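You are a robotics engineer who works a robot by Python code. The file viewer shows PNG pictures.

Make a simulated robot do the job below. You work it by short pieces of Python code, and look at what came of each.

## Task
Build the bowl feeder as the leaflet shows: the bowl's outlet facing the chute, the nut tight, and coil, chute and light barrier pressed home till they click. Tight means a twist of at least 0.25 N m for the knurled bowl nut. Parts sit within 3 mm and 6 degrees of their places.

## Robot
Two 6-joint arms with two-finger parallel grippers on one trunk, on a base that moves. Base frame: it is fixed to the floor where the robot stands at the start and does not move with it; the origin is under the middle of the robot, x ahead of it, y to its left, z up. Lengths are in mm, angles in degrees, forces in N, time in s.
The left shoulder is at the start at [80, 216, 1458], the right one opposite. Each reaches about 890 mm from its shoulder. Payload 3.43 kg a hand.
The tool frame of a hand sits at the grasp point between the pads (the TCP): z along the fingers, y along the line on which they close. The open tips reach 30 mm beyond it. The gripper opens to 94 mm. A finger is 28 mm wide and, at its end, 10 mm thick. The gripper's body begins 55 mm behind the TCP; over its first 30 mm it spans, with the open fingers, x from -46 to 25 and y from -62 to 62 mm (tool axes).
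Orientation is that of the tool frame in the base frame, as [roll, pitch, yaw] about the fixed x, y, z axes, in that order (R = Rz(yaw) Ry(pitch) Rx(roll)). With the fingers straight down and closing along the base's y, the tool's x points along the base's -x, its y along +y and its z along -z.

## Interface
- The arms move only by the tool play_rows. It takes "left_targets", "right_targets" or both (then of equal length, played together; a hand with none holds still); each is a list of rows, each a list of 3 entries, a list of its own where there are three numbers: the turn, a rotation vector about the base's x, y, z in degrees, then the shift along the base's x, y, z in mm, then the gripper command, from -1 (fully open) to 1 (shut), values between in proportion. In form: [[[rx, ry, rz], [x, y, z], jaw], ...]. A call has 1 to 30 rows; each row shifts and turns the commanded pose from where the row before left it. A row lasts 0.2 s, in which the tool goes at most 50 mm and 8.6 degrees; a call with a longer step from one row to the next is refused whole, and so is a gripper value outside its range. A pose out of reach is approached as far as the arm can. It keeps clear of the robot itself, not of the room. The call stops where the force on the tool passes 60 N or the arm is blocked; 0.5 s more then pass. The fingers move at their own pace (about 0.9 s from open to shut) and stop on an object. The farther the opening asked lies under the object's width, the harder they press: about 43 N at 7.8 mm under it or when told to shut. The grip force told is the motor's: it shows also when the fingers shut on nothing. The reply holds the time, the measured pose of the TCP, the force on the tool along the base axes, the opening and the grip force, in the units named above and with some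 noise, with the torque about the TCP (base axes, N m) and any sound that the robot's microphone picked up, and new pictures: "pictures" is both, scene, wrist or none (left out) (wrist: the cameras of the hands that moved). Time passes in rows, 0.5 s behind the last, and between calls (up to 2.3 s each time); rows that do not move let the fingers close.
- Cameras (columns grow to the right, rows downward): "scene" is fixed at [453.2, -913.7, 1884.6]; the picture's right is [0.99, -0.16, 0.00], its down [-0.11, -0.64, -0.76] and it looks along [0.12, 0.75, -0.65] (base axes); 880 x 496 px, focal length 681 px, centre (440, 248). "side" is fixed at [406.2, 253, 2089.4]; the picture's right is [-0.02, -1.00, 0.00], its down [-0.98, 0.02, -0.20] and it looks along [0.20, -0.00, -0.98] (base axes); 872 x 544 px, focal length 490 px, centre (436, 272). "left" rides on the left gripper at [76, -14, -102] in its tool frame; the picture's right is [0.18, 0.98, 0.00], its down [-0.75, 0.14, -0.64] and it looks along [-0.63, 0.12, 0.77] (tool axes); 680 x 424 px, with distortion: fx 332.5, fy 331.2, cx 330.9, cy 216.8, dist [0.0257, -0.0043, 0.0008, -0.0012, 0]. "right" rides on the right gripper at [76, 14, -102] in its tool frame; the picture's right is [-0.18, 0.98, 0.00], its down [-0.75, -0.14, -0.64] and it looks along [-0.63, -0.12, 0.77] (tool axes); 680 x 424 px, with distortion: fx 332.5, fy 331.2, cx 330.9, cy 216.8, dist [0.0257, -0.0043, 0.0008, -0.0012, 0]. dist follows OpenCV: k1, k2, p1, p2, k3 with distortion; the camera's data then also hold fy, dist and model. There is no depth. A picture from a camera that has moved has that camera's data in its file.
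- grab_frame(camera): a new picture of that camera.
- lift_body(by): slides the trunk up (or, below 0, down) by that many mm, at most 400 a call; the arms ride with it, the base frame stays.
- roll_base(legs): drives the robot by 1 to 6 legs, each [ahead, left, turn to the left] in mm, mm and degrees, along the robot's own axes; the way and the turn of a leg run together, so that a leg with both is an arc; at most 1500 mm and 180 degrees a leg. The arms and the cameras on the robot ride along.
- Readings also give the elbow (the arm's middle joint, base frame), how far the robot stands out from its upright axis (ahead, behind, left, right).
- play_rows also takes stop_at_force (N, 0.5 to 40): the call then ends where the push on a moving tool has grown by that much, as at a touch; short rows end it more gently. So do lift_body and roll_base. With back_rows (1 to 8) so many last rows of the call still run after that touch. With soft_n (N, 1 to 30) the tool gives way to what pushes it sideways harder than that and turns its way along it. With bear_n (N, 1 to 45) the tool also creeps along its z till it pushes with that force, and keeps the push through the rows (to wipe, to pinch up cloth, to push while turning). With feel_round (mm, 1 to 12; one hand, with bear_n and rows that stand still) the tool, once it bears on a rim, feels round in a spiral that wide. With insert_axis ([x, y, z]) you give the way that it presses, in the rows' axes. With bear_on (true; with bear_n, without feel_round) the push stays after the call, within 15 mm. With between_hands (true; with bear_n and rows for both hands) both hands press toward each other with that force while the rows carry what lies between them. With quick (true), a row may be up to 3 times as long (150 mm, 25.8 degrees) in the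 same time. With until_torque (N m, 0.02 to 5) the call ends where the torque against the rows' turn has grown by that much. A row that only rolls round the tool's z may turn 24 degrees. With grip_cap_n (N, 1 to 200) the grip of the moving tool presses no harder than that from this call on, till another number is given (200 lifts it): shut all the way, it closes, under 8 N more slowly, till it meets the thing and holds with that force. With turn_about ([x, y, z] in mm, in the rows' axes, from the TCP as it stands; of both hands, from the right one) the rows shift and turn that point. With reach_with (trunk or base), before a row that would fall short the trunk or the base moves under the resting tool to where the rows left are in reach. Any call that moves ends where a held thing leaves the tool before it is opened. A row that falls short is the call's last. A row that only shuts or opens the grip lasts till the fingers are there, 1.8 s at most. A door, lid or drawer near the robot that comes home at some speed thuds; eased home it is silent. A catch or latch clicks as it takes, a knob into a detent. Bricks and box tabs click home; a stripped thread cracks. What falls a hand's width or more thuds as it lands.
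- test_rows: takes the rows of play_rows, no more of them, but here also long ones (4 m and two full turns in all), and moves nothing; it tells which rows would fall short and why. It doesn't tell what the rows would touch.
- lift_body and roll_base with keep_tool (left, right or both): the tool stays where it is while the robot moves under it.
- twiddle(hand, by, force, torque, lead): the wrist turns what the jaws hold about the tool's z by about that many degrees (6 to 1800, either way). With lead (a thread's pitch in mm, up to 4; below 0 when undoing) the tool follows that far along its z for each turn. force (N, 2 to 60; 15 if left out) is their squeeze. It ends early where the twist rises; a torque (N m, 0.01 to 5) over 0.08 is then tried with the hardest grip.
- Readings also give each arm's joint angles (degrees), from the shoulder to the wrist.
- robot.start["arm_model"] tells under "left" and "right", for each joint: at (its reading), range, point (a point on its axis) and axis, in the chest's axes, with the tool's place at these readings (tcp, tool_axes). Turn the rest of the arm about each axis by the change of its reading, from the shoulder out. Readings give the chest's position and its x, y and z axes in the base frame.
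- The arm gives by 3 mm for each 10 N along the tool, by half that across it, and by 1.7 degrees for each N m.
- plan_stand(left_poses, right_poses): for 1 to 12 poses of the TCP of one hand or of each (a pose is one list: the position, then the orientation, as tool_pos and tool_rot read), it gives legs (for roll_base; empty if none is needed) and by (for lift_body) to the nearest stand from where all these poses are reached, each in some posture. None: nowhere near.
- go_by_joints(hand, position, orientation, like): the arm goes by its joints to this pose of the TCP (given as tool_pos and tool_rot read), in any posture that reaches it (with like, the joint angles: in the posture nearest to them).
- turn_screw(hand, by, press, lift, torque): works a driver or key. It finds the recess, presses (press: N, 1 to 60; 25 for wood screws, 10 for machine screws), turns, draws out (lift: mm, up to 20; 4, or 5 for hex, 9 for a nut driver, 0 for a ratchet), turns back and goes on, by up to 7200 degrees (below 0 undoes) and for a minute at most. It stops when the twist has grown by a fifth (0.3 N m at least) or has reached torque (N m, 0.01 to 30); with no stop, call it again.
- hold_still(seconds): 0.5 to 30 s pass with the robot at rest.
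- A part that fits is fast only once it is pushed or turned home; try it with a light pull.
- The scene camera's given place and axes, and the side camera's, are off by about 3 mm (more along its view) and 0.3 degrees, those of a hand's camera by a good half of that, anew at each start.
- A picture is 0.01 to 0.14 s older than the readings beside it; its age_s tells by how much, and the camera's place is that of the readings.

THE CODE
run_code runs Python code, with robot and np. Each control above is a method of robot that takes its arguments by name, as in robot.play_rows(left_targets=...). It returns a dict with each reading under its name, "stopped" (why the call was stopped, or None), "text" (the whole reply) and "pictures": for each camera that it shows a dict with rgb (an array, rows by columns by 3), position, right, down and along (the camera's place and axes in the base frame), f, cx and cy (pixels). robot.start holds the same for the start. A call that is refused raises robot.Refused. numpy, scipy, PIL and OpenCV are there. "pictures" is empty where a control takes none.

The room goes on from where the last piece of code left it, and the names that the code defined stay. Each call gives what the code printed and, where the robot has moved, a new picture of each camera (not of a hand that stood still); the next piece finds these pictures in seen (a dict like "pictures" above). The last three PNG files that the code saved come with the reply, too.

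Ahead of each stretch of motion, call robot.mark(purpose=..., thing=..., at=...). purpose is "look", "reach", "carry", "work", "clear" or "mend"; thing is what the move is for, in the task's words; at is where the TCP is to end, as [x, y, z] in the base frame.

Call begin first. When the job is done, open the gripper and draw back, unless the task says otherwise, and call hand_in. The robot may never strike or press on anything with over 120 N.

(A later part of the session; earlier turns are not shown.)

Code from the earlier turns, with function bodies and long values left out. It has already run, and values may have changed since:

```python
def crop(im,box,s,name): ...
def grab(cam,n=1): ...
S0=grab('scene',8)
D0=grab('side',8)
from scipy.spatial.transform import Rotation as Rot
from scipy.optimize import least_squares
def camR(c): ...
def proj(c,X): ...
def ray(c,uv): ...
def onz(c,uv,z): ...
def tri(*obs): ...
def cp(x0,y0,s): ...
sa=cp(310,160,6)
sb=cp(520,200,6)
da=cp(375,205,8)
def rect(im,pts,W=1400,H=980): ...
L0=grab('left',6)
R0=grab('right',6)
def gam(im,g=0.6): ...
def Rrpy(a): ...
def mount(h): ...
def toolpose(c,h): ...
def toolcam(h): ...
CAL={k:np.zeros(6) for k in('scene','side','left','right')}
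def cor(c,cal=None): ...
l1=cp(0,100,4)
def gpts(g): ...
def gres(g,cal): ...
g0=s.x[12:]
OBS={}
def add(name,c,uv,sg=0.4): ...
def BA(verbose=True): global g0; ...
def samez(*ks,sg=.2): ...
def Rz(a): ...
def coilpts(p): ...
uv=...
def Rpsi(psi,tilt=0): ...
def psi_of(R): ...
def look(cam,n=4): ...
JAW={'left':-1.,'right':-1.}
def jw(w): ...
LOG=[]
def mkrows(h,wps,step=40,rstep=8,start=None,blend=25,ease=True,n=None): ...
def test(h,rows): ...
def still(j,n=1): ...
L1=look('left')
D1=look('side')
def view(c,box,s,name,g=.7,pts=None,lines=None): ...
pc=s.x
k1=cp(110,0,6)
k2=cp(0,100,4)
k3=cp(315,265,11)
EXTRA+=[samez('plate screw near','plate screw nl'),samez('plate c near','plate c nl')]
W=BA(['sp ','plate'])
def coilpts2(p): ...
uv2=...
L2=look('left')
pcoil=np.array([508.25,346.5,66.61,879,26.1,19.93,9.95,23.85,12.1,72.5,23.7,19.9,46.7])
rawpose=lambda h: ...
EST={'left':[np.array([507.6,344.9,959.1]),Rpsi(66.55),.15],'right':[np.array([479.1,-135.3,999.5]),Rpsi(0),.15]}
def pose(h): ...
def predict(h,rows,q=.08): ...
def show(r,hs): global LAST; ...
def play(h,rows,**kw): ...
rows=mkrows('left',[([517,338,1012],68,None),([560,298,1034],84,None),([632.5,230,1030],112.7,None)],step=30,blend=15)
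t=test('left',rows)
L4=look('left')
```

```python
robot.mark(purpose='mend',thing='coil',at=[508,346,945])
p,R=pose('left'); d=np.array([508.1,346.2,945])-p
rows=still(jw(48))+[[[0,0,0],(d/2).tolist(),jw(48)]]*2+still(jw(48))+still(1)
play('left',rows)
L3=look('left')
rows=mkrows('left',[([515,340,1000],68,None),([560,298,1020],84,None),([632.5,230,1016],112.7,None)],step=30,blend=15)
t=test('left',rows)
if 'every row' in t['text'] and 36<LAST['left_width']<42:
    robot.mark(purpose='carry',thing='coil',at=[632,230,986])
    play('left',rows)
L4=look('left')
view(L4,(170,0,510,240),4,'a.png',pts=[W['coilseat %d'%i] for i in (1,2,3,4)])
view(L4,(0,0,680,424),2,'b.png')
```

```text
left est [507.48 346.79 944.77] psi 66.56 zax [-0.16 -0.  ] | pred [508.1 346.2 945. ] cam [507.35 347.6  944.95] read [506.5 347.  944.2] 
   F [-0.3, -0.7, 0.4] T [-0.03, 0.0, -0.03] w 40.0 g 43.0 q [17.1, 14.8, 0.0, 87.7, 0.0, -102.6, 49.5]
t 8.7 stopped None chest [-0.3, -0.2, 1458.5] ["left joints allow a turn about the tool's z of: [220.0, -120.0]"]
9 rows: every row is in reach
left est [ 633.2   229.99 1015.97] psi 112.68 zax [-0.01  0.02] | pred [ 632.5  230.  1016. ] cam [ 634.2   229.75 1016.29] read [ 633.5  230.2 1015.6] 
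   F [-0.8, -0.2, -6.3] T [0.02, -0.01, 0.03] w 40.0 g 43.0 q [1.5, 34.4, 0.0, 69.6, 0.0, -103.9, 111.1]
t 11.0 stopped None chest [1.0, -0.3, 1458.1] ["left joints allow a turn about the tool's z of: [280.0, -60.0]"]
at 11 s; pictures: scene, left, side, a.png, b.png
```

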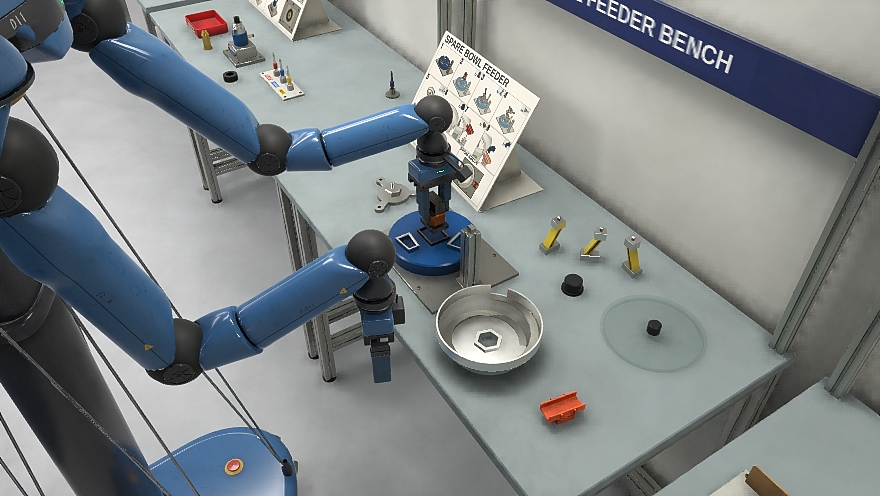

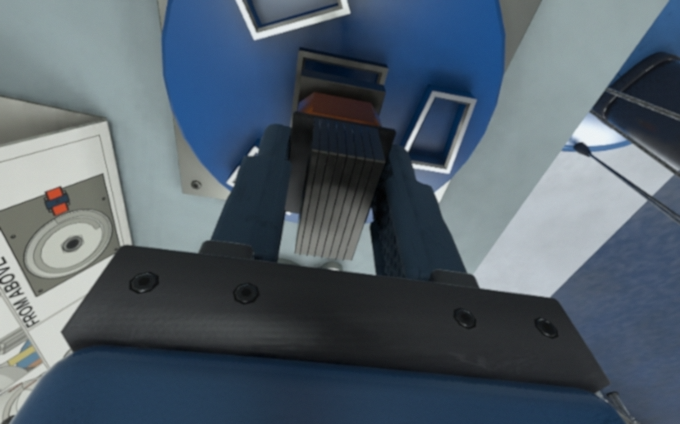

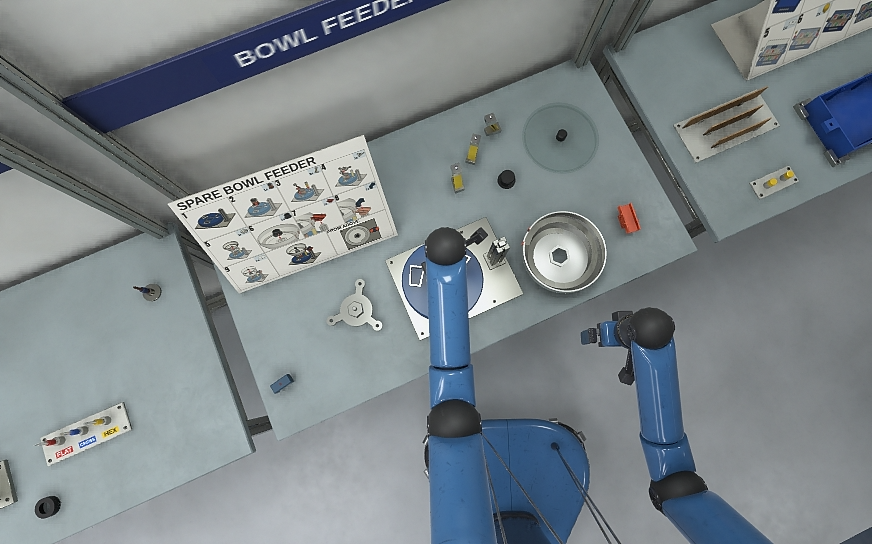

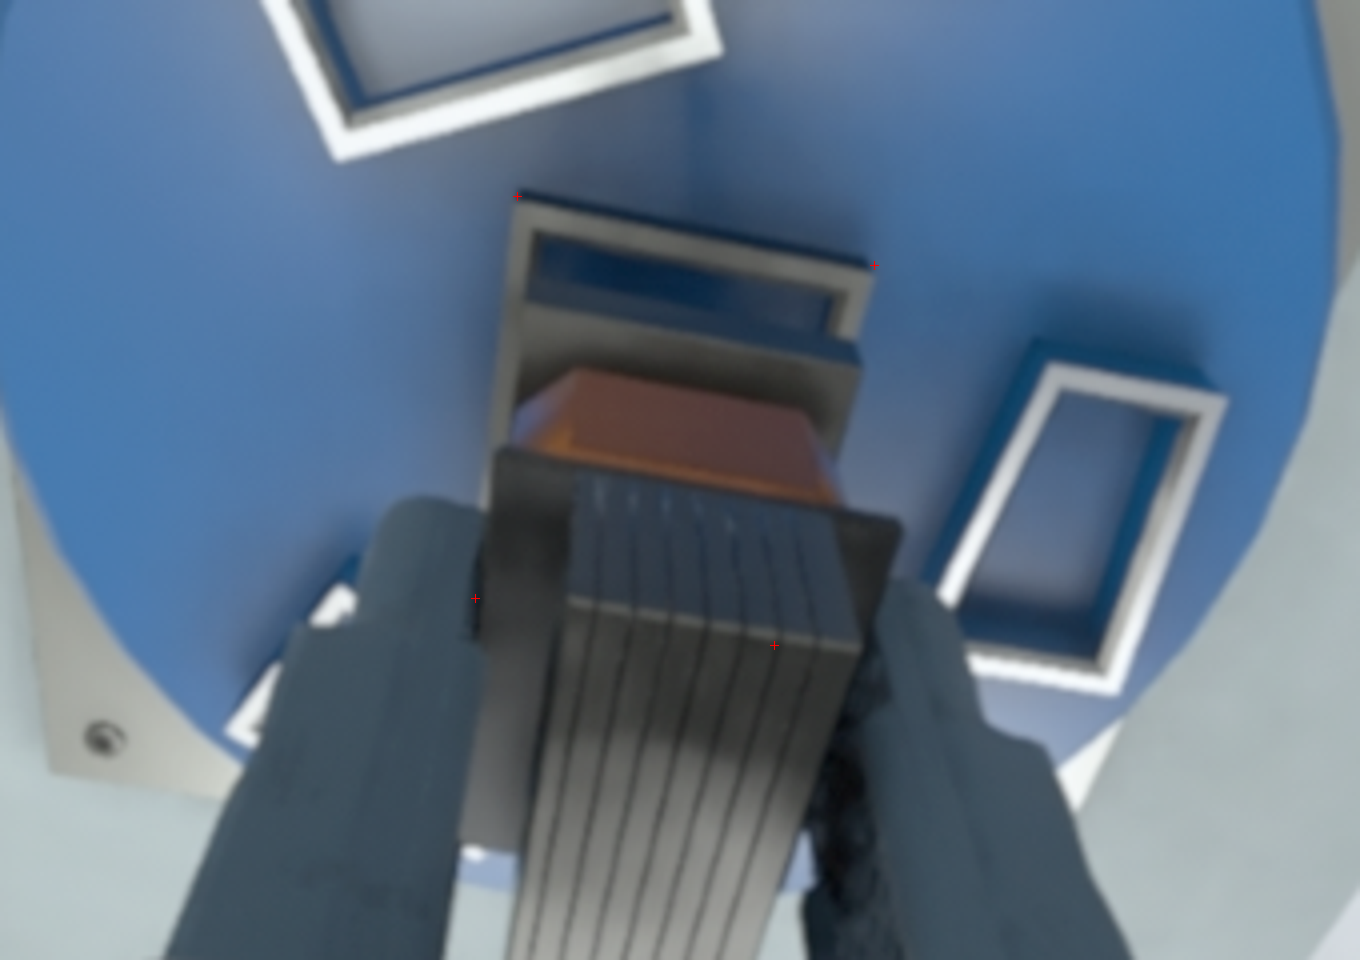

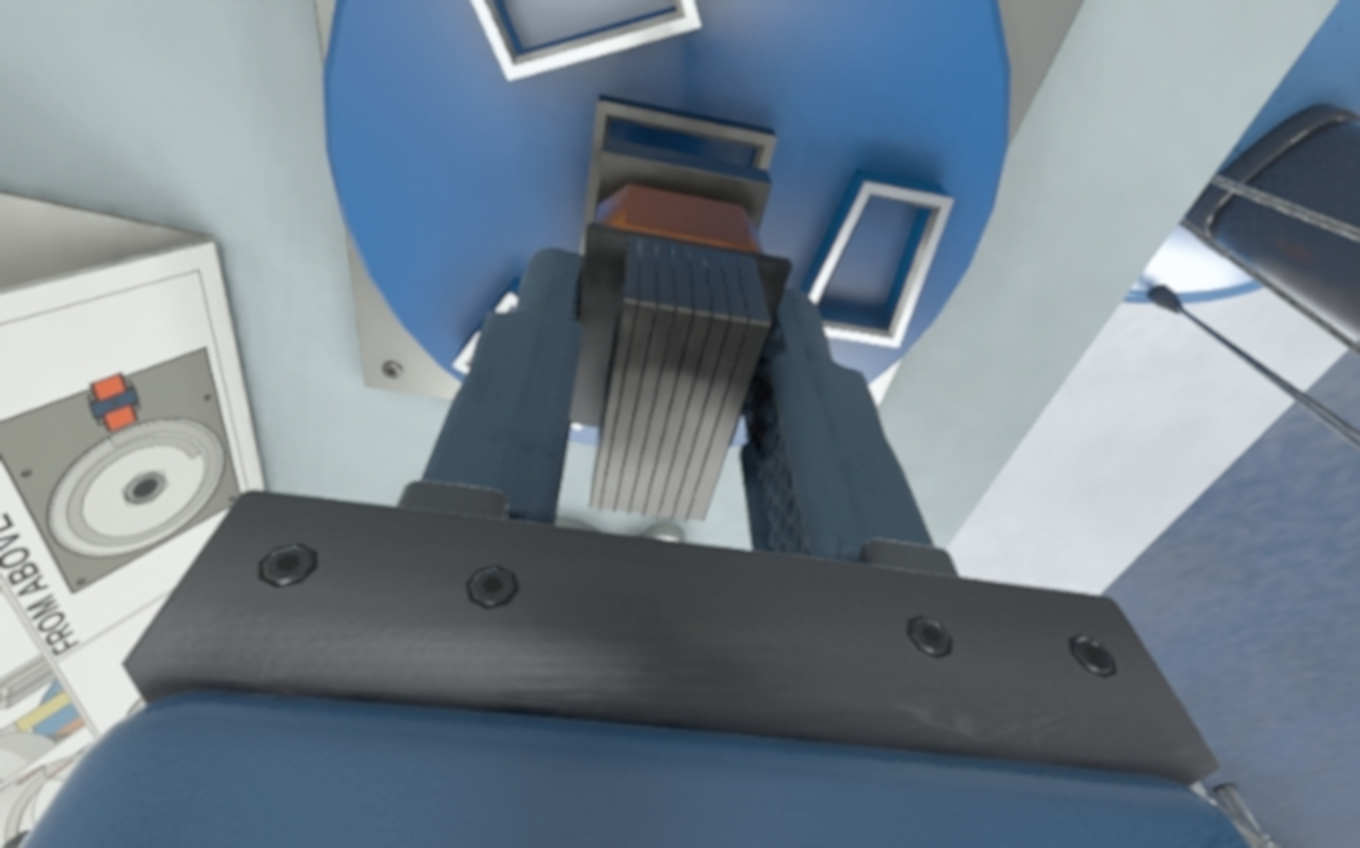

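```python
def cor(c,cal=None,dv=None):
    d=(cal or CAL)[c['cam']]; M=camR(c); o=dict(c); pos=c['position']+M.T@d[:3]
    M2=Rot.from_rotvec(np.radians(d[3:])).as_matrix()@M
    if dv is None: dv=c.get('dv')
    if dv is not None:
        t=toolpose(c,c['cam'])[0]; Q=Rot.from_rotvec(np.radians(dv[3:])).as_matrix(); pos=t+dv[:3]+Q@(pos-t); M2=M2@Q.T
    o['position']=pos; o['right'],o['down'],o['along']=M2; return o
def setcam(c,p,R):
    mp,M=mount(c['cam']); c['position']=p+R@mp; c['right'],c['down'],c['along']=M@R.T
def look(cam,n=4):
    c=grab(cam,n); c['cam']=cam; c.pop('all')
    if cam in EST: setcam(c,*pose(cam))
    return c
setcam(L4,*pose('left')); setcam(L1,np.array([439.8,375.9,993.7]),Rpsi(66.55)); setcam(L2,np.array([507.6,344.6,959.0]),toolpose(L2,'left')[1]); setcam(L0,np.array([450.1,298.6,998.8]),toolpose(L0,'left')[1])
def BA(verbose=True):
    global g0
    names=[k for k in OBS if len(OBS[k])>1]; cams=list(CAL)
    X0=[tri(*[(cor(c),uv) for c,uv,_ in OBS[k]])[0] for k in names]
    views={id(c):c for k in names for c,_,_ in OBS[k]}; hv=[v for v,c in views.items() if c['cam'] in EST]; n0=31+6*len(hv)
    idx={v:[(i,uv,sg) for i,k in enumerate(names) for c,uv,sg in OBS[k] if id(c)==v] for v in views}
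    idx={v:(np.array([a[0] for a in l]),np.array([a[1] for a in l]),np.array([a[2] for a in l])) for v,l in idx.items()}
    pri=np.r_[[3,3,5,.25,.25,.25]*2,[1.5,1.5,2.2,.15,.15,.15]*2]; cache={}
    def f(x):
        cal={k:x[6*i:6*i+6] for i,k in enumerate(cams)}; X=x[n0:].reshape(-1,3); DV=dict(zip(hv,x[31:n0].reshape(-1,6)))
        kg=x[12:31].tobytes()
        if kg not in cache: cache[kg]=gres(x[24:31],cal)
        r=[x[:24]/pri,cache[kg],x[31:n0]/np.tile([.4]*3+[.08]*3,len(hv))]
        for v,c in views.items():
            i,uv,sg=idx[v]; key=(v,cal[c['cam']].tobytes(),DV[v].tobytes() if v in DV else 0,X[i].tobytes())
            if key not in cache: cache[key]=((proj(cor(c,cal,DV.get(v)),X[i])-uv)/sg[:,None]).ravel()
            r.append(cache[key])
        Pd=dict(zip(names,X))
        for e in EXTRA: r.append(np.atleast_1d(e(Pd)))
        return np.concatenate(r)
    s=least_squares(f,np.r_[np.concatenate([CAL[k] for k in cams]),g0,np.ravel([views[v].get('dv',np.zeros(6)) for v in hv]),np.ravel(X0)],loss='soft_l1',f_scale=2,max_nfev=25)
    for i,k in enumerate(cams): CAL[k]=s.x[6*i:6*i+6]
    for v,d in zip(hv,s.x[31:n0].reshape(-1,6)): views[v]['dv']=d
    g0=s.x[24:31]; sd=np.sqrt(np.diag(np.linalg.inv(s.jac.T@s.jac)))
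    W=dict(zip(names,s.x[n0:].reshape(-1,3))); SD=dict(zip(names,sd[n0:].reshape(-1,3)))
    for i,k in enumerate(cams): print(k,CAL[k],sd[6*i:6*i+6])
    print('g',g0,'dv',[np.round(views[v]['dv'][:3],1).tolist() for v in hv])
    if verbose:
        for k in names:
            if verbose is True or any(v in k for v in verbose): print(k,W[k],SD[k],' '.join('%s%.1f'%(c['cam'][:2],np.linalg.norm(proj(cor(c),W[k])-uv)) for c,uv,_ in OBS[k]))
    return W
m=cp(170,0,4)
# corners: ow outer-wide, iw inner-wide, in inner-narrow, on outer-narrow
for k,d,s_,l in [('PAow',(281,479),(797,292),(225,734)),('PAiw',(404,489),(803,346),(338,583)),('PAin',(364,657),(671,343),None),('PAon',(272,646),(671,298),None),
  ('PBiw',(698,516),(823,506),(724,52)),('PBin',(574,409),None,(338,162)),('PBon',(626,339),None,None),('PBow',(770,418),None,None),
  ('PCiw',(528,759),(594,433),None),('PCin',(690,704),(656,511),(1047,362)),('PCon',(729,789),(597,543),(1228,398)),('PCow',(581,871),(513,467),(1118,696))]:
    add(k,D0,da(*d),.5)
    if s_: add(k,S0,sa(*s_),.5)
    if l: add(k,L4,m(*l),.5)
add('plate screw fl',D0,da(131,459),.3); add('plate screw fl',L4,m(104,739),.4); add('plate screw fl',L2,(65.0,200.0),.8)
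add('plate c fl',D0,da(80,443),.5); add('plate c fl',L4,m(50,771),.6)
add('coilseat 2',L4,m(517,199),.5); add('coilseat 3',L4,m(875,270),.5)
EXTRA+=[samez('plate screw near','plate screw fl'),samez('plate c near','plate c fl'),samez('PAow','PAiw','PAin','PAon','PBiw','PBin','PCiw','PCin','PCon','PCow')]
W=BA(['P','plate','coil','sp '])
ang=lambda v: np.degrees(np.arctan2(v[1],v[0]))
scr=[W['plate screw '+k] for k in('near','far','fl','nl')]; C0=np.mean(scr,0); print('centre',C0,[ang(scr[(i+1)%4]-scr[i])%90 for i in range(4)],[np.linalg.norm(scr[(i+1)%4]-scr[i]) for i in range(4)])
zs=W['coilseat 2'][2]; i1,i2=onz(cor(L4),m(534,231),zs),onz(cor(L4),m(848,292),zs); print(i1,i2,np.linalg.norm(i1-i2),ang(i1-i2), Rz(-22.7)@((i1+i2)/2-C0))
uv4=np.array([m(860,648),(705/2,519/2),(590/2,505/2),m(569,602),m(903,528),m(497,452),m(862,367),m(523,303)])
s=least_squares(lambda p:(proj(cor(L4),coilpts2(np.r_[p,pcoil[4:]])[[0,1,2,3,4,6,8,10]])-uv4).ravel(),[632,230,112,950]); print('coil',s.x,s.fun,L4['dv'])
```

```text
scene [-0.28 -0.01  4.23  0.19 -0.23 -0.03] [2.44 2.4  3.19 0.09 0.09 0.12]
side [ 0.02 -0.51  3.06 -0.05 -0.04  0.04] [2.51 2.43 2.37 0.12 0.12 0.11]
left [-1.12 -0.9  -0.59 -0.04 -0.01  0.01] [0.23 0.64 0.89 0.11 0.08 0.05]
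right [ 1.06 -1.95  1.18  0.   -0.01  0.  ] [0.24 0.64 0.89 0.11 0.09 0.05]
g [ 24.16 -63.97  39.2   21.52  13.81  28.84  47.62] dv [[0.0, 0.1, 0.1], [-0.1, 0.1, 0.1], [0.1, 0.0, 0.1], [0.1, -0.4, -0.3], [-0.1, 0.1, -0.1]]
sp hole1 [631.5  435.86 889.56] [0.71 0.74 1.32] sc0.3 si0.2 le0.5
sp hole2 [541.26 504.51 889.52] [0.66 0.89 1.32] sc0.2 si0.2 le0.1
sp hole3 [526.49 392.13 889.57] [0.63 0.75 1.32] sc0.2 si0.1 le0.8
sp stud [566.27 444.32 918.38] [1.05 1.52 2.32] sc0.2 si0.2
plate screw far [759.13 179.01 888.39] [0.73 0.79 1.17] sc0.2 si0.1
plate screw near [580.05 104.07 888.42] [0.52 0.54 1.15] sc0.1 si0.2 le0.1 ri0.3
plate c far [799.29 115.35 885.77] [1.13 1.25 1.39] sc0.1 si0.2
plate c near [598.04  31.02 885.77] [0.86 0.81 1.38] sc0.2 si0.2 ri0.4
coilseat 1 [642.09 267.09 927.18] [0.94 1.17 1.38] sc0.3 si0.2
coilseat 2 [666.11 211.59 927.18] [0.45 0.55 1.39] sc0.4 si0.3 le0.1
coilseat 3 [621.33 192.62 927.17] [0.5  0.51 1.38] sc0.3 si0.8 le0.1
coilseat 4 [596.93 247.78 927.17] [1.01 1.12 1.39] sc0.4 si0.4
plate screw nl [504.98 282.82 888.41] [0.64 0.59 1.17] le0.2 si0.1
plate c nl [488.44 289.74 885.78] [0.87 0.68 1.39] le0.5 si0.5
PAow [666.32 309.03 931.52] [0.49 0.71 1.18] si0.4 sc0.6 le0.2
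PAiw [662.5  272.9  931.55] [0.47 0.63 1.2 ] si0.6 sc0.3 le0.1
PAin [613.09 284.18 931.51] [1.02 1.11 1.2 ] si0.5 sc0.4
PAon [617.06 311.59 931.51] [1.04 1.13 1.2 ] si0.5 sc0.4
PBiw [653.63 182.83 931.5 ] [0.44 0.49 1.2 ] si0.3 sc0.3 le0.0
PBin [687.22 219.22 931.51] [0.47 0.53 1.2 ] si0.2 le0.0
PCiw [579.29 236.12 931.52] [0.96 1.08 1.2 ] si0.4 sc0.3
PCin [595.05 188.26 931.53] [0.5  0.5  1.19] si0.4 sc0.3 le0.0
PCon [570.34 178.   931.5 ] [0.56 0.51 1.19] si0.6 sc1.1 le0.2
PCow [546.6  221.45 931.53] [0.6  0.54 1.19] si0.1 sc0.3 le0.1
plate screw fl [684.16 357.31 888.45] [0.52 0.58 1.16] si0.1 le0.1 le0.4
plate c fl [690.88 373.94 885.77] [0.66 1.02 1.39] si0.2 le0.1
centre [632.08 230.8  888.42] [np.float64(22.70690723878735), np.float64(22.80501104005586), np.float64(22.573895553121332), np.float64(22.78174067181145)] [np.float64(194.1315851983705), np.float64(193.42281752268568), np.float64(194.0541404877228), np.float64(193.87318715388417)]
[662.35 213.68 927.18] [622.62 196.8  927.18] 43.168445396133535 23.01723848879134 [ -0.27 -27.59  38.76]
coil [633.35 228.77 112.82 950.18] [-0.04  0.01 -0.    0.18 -0.21 -0.13 -0.48 -0.51  0.18 -0.48 -0.16  0.55  0.36  0.34  0.61  0.21] [ 0.09 -0.44 -0.27 -0.04 -0.01 -0.  ]
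at 11 s; pictures: none, as the robot has not moved
```

```python
robot.mark(purpose='work',thing='coil',at=[632,232,986])
def lin(d,n,j,rz=0): return [[[0,0,rz/n],(np.array(d,float)/n).tolist(),j] for i in range(n)]
rows=lin([-1.5,1.9,-15],3,1,-.1)+lin([0,0,-5],1,1)+lin([0,0,-21],10,1)
r=play('left',rows,stop_at_force=32)
L5=look('left'); view(L5,(170,0,510,240),4,'a.png')
```

```text
left est [631.66 232.26 986.03] psi 112.50 zax [0.2  0.14] | pred [631.7  231.89 974.97] cam [631.63 232.92 985.79] read [631.7 231.6 986.3] 
   F [-0.7, 0.3, 11.3] T [0.08, -0.09, -0.03] w 40.0 g 43.0 q [1.8, 33.9, 0.0, 64.8, 0.0, -98.5, 110.8]
t 13.9 stopped None chest [-0.8, -1.7, 1457.4] ["left joints allow a turn about the tool's z of: [280.0, -60.0]", 'heard: snap']
at 14 s; pictures: scene, left, side, a.png
```

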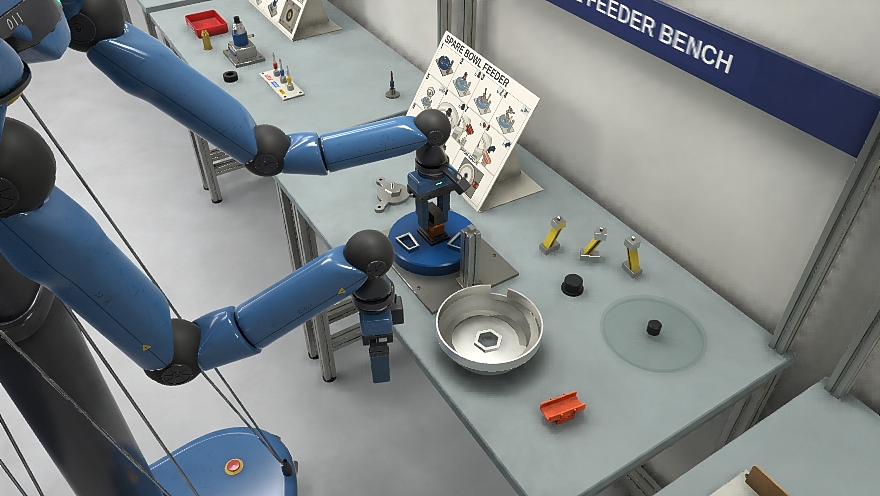

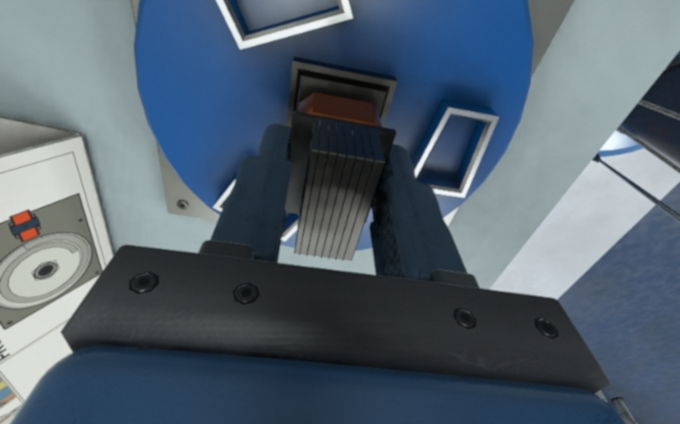

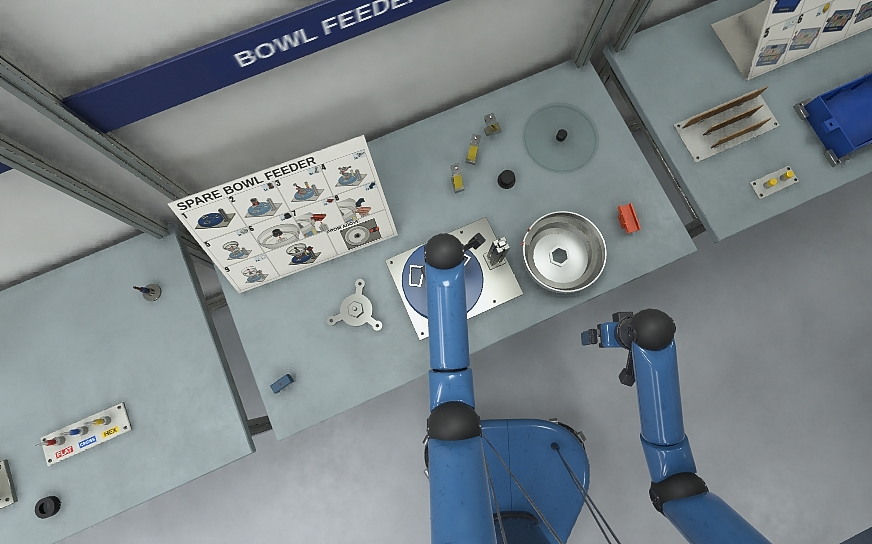

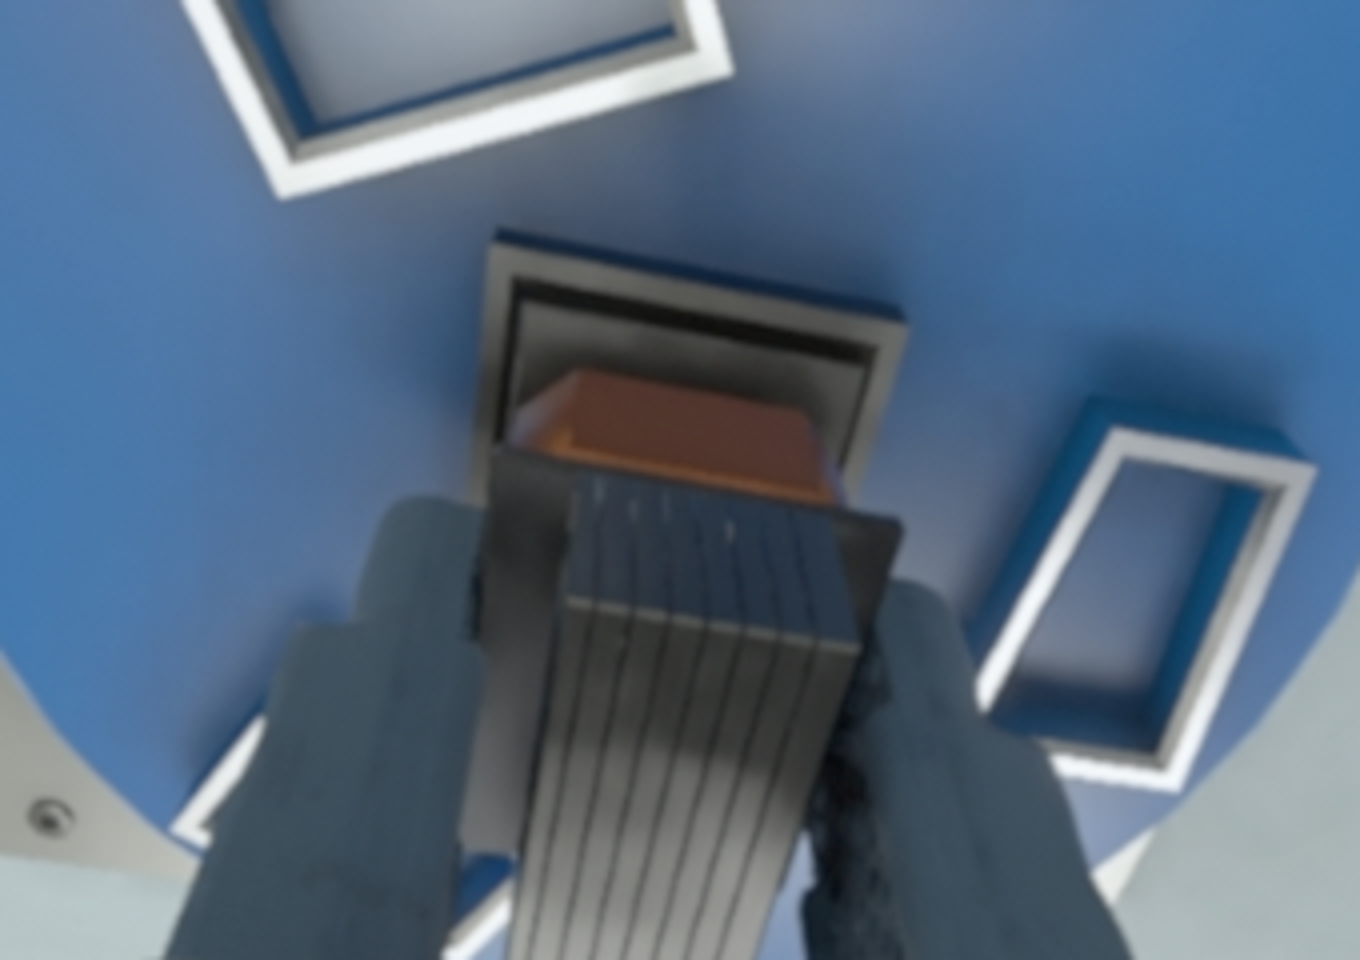

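```python
robot.mark(purpose='work',thing='coil',at=[632,232,987])
r=play('left',lin([0,0,6],2,1))
if r['left_contact_force'][2]>-6: r=play('left',lin([0,0,9],3,1))
```

```text
left est [631.67 232.26 986.05] psi 112.50 zax [0.21 0.14] | pred [631.66 232.26 992.03] cam [631.65 232.93 985.79] read [631.7 231.6 986.3] 
   F [-0.7, 0.5, 2.7] T [-0.15, 0.23, 0.0] w 40.0 g 43.2 q [1.7, 33.6, 0.0, 65.4, -0.1, -98.8, 110.8]
t 14.5 stopped None chest [-0.3, -1.3, 1458.4] ["left joints allow a turn about the tool's z of: [280.0, -60.0]"]
left est [631.94 232.7  990.16] psi 112.52 zax [0.13 0.06] | pred [631.67 232.26 995.05] cam [631.78 232.5  991.01] read [632.1 232.9 989.3] 
   F [0.4, 0.5, -5.3] T [0.07, -0.05, -0.01] w 40.0 g 43.2 q [1.7, 33.5, 0.0, 66.6, 0.0, -100.0, 110.8]
t 16.2 stopped None chest [1.6, 0.4, 1457.6] ["left joints allow a turn about the tool's z of: [280.0, -60.0]", 'heard: pop']
at 16 s; pictures: scene, left, side
```

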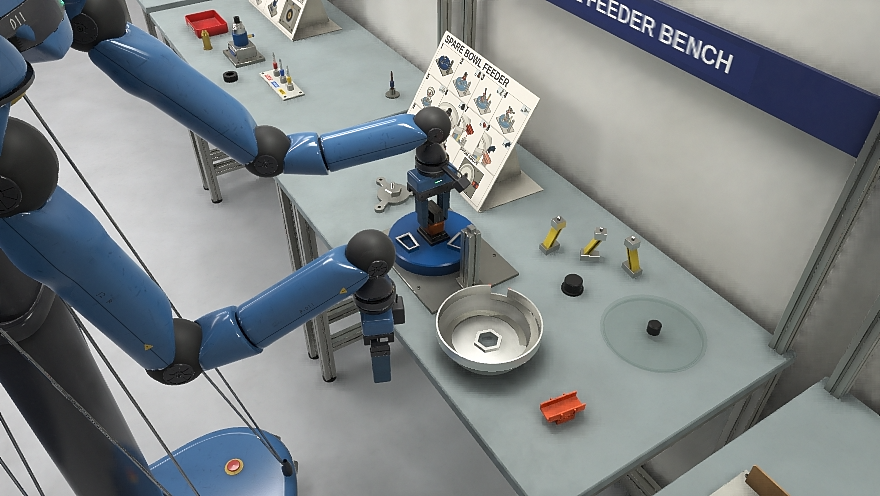

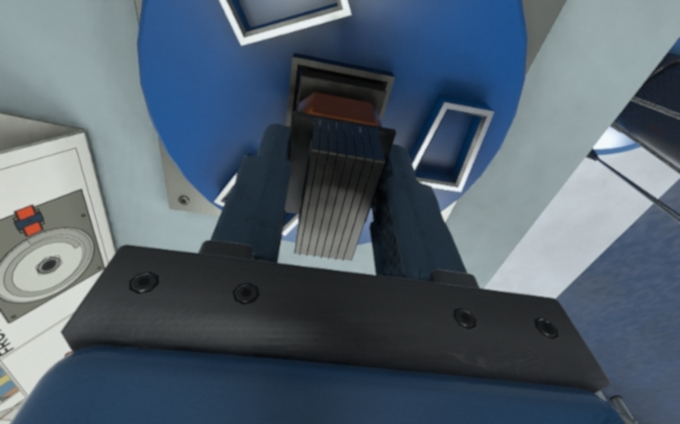

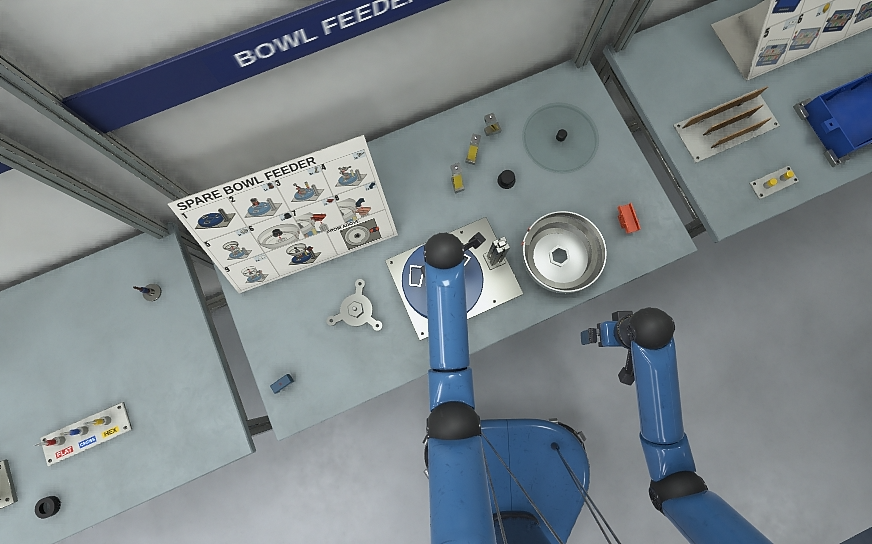

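```python
robot.mark(purpose='mend',thing='coil',at=[632,232,1002])
r=play('left',lin([0,0,12],2,1))
robot.mark(purpose='work',thing='coil',at=[632,232,986])
r=play('left',lin([0,0,-10],2,1)+lin([0,0,-26],9,1),stop_at_force=36)
```

```text
left est [ 631.71  232.44 1002.36] psi 112.51 zax [0.06 0.03] | pred [ 631.94  232.7  1002.16] cam [ 632.03  232.94 1003.39] read [ 631.1  231.6 1001.6] 
   F [0.0, 0.6, -5.8] T [0.03, 0.02, -0.01] w 40.0 g 43.0 q [1.7, 33.8, 0.0, 68.4, 0.0, -102.1, 110.8]
t 17.2 stopped None chest [2.0, 0.6, 1457.6] ["left joints allow a turn about the tool's z of: [280.0, -60.0]"]
left est [631.89 232.41 985.48] psi 112.65 zax [0.39 0.19] | pred [631.71 232.44 966.36] cam [632.28 231.63 985.72] read [631.5 233.2 985.3] 
   F [-2.8, 2.9, 27.0] T [0.04, 0.25, 0.02] w 40.0 g 43.0 q [1.8, 34.2, 0.0, 63.8, -0.1, -97.8, 110.8]
t 19.7 stopped None chest [-6.4, -1.3, 1458.1] ["left joints allow a turn about the tool's z of: [280.0, -60.0]", 'heard: snap']
at 20 s; pictures: scene, right, left, side
```

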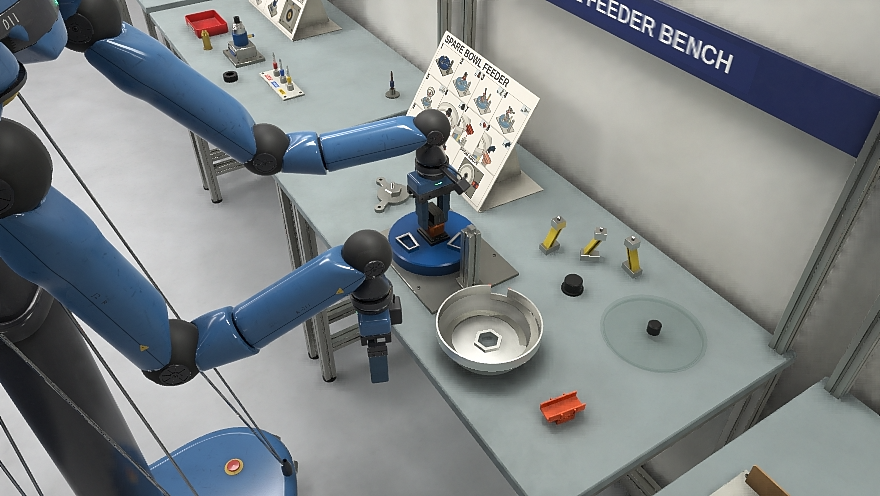

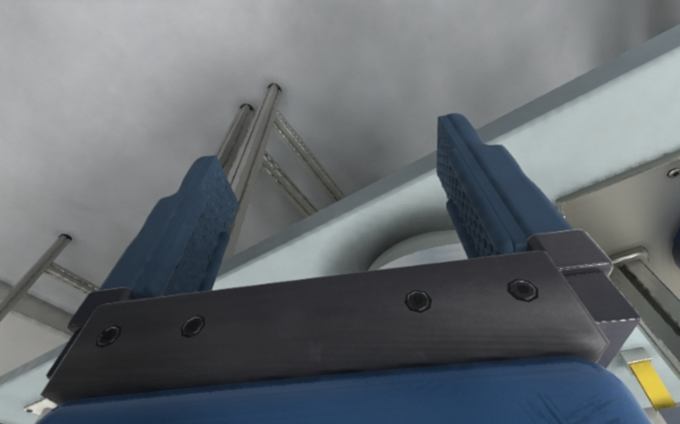

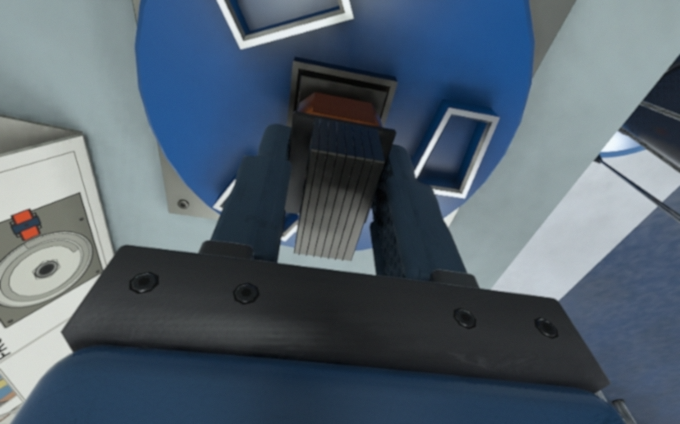

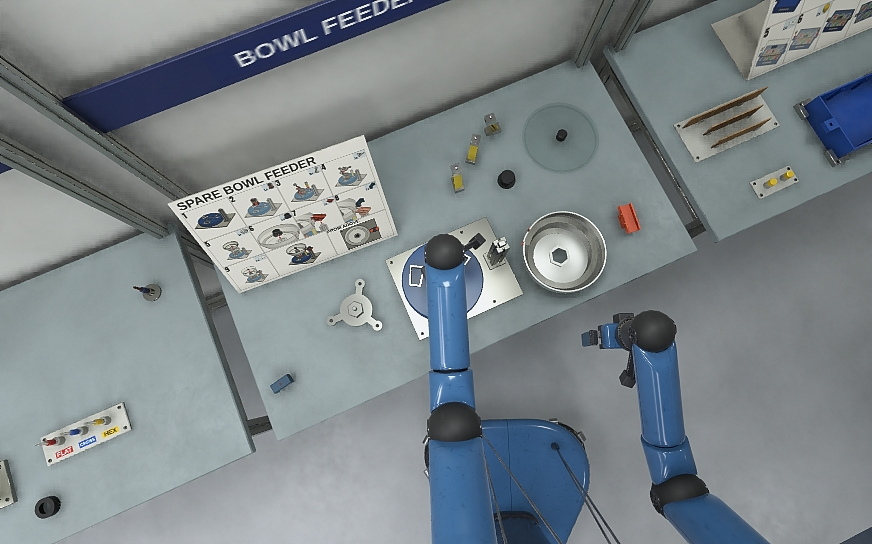

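```python
robot.mark(purpose='work',thing='coil',at=[632,232,987])
r=play('left',lin([0,0,18],3,1)+lin([0,0,5.2],3,1)+still(1,2))
```

```text
left est [631.89 232.42 985.55] psi 112.65 zax [0.39 0.19] | pred [ 631.89  232.41 1008.68] cam [632.28 231.63 985.73] read [631.5 233.2 985.3] 
   F [1.5, 0.1, -13.9] T [0.08, -0.24, 0.03] w 40.0 g 42.8 q [1.6, 33.0, 0.0, 66.6, -0.2, -99.1, 111.0]
t 21.4 stopped None chest [1.9, 0.3, 1457.3] ["left joints allow a turn about the tool's z of: [280.0, -60.0]"]
at 21 s; pictures: scene, right, side
```

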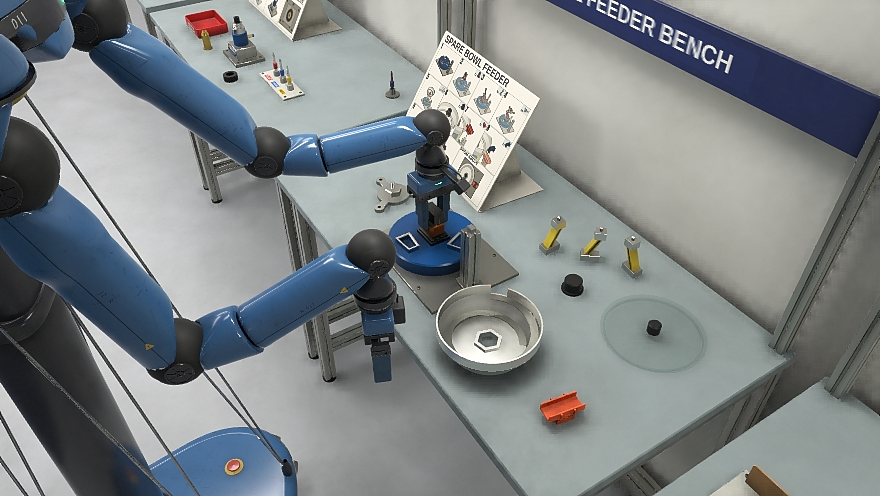

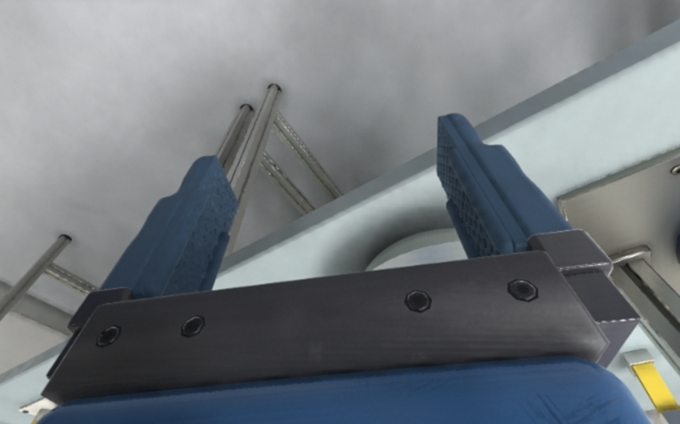

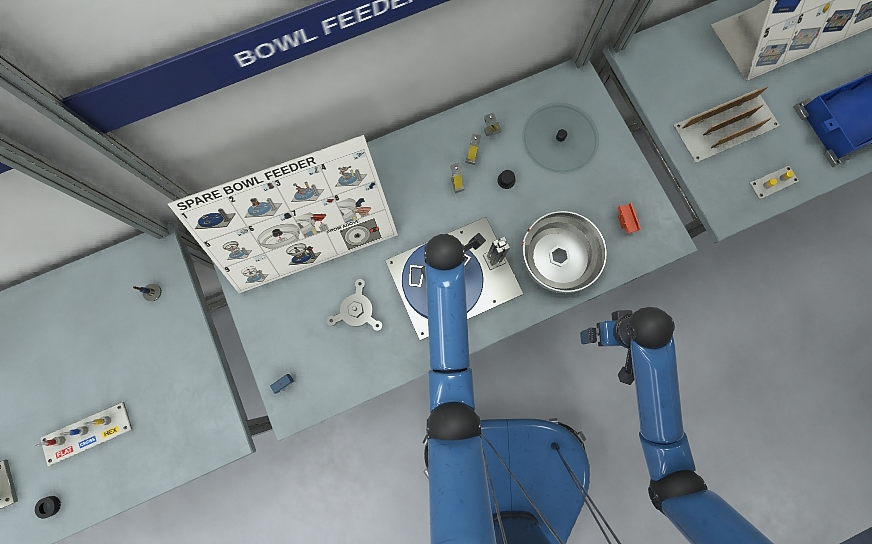

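```python
ZT=879.5
view(S0,(530,205,650,285),11,'a.png',g=.9)
view(D0,(440,105,525,200),13,'b.png',g=.8)
for n,pts in enumerate([[(115,265),(158,308),(239,266)],[(362,296),(364,334),(480,340),(474,306)],[(640,365),(613,380),(680,443),(736,419)]]):
    X=np.array([onz(cor(S0),sb(*q),ZT+12) for q in pts]); print(n+1,X[:,:2].tolist(),[(round(ang(d),1),round(np.linalg.norm(d),1)) for d in np.diff(X,axis=0)],W['pin%d'%(n+1)])
for n,pts in enumerate([[(187,118),(228,150),(276,130)],[(455,160),(448,202),(521,208),(522,165)],[(626,240),(672,272),(722,250)]]):
    X=np.array([onz(cor(S0),sb(*q),ZT+80) for q in pts]); print(n+1,[(round(ang(d),1),round(np.linalg.norm(d),1)) for d in np.diff(X,axis=0)])
A0=22.72; C0=np.array([632.0,230.75,0])
for k in W:
    if k[0]=='P' or k=='post': print(k,Rz(-A0-{'A':-120,'B':120,'C':0,'o':0}[k[1]])@(W[k]-C0))
for k in ('nut','lid','bowl hex','bowl red1','bowl red2','post'): print(k,W[k])
print('base',[onz(cor(D0),q,290)[:2] for q in [(520,419),(590,460),(575,432),(430,450)]])
print('legs',onz(cor(S0),(329,379),0),onz(cor(S0),(313,355),0),onz(cor(R0),(65,238),0))
```

```text
1 [[865.5848798127738, 195.08571434177793], [874.5517073498072, 168.9128610718153], [911.060786115047, 187.01416666992918]] [(np.float64(-71.1), np.float64(27.7)), (np.float64(26.4), np.float64(40.8))] [900.72 191.43 966.12]
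2 [[950.8966734840883, 163.16671691187162], [944.8613567208256, 142.68091838454393], [985.6298431726988, 132.6120075042088], [989.8725515098087, 151.04772758990657]] [(np.float64(-106.4), np.float64(21.4)), (np.float64(-13.9), np.float64(42.0)), (np.float64(77.0), np.float64(18.9))] [979.   140.58 966.11]
3 [[1038.2818405151054, 110.0928987693029], [1025.6556942445427, 103.96078879004654], [1036.9940581647647, 68.32293029455263], [1061.4917740730234, 77.01078261847817]] [(np.float64(-154.1), np.float64(14.0)), (np.float64(-72.4), np.float64(37.4)), (np.float64(19.5), np.float64(26.0))] [1034.71  100.78  966.12]
1 [(np.float64(-65.4), np.float64(22.2)), (np.float64(22.0), np.float64(22.1))]
2 [(np.float64(-115.0), np.float64(24.5)), (np.float64(-16.8), np.float64(25.4)), (np.float64(69.2), np.float64(24.5))]
3 [(np.float64(-63.6), np.float64(21.2)), (np.float64(21.1), np.float64(23.2))]
post [   0.57 -142.51 1034.67]
PAow [-82.    24.13 931.52]
PAiw [-45.67  24.92 931.55]
PAin [-50.6  -25.53 931.51]
PAon [-78.3  -25.06 931.51]
PBiw [-46.24  25.03 931.5 ]
PBin [-50.92 -24.27 931.51]
PCiw [-46.55  25.31 931.52]
PCin [-50.49 -24.92 931.53]
PCon [-77.25 -24.84 931.5 ]
PCow [-82.37  24.4  931.53]
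nut [898.44  55.98 907.24]
lid [1013.98  -91.83  908.3 ]
bowl hex [691.3  -64.3  894.94]
bowl red1 [713.56  36.04 939.36]
bowl red2 [748.75  18.42 940.92]
post [ 687.56   99.52 1034.67]
base [array([246.29, -41.12]), array([ 104.3 , -275.96]), array([ 198.18, -231.41]), array([149.72, 278.01])]
legs [324.36 614.82   0.  ] [272.69 732.01   0.  ] [ 1211.51 -1482.06     0.  ]
at 21 s; pictures: a.png, b.png
```

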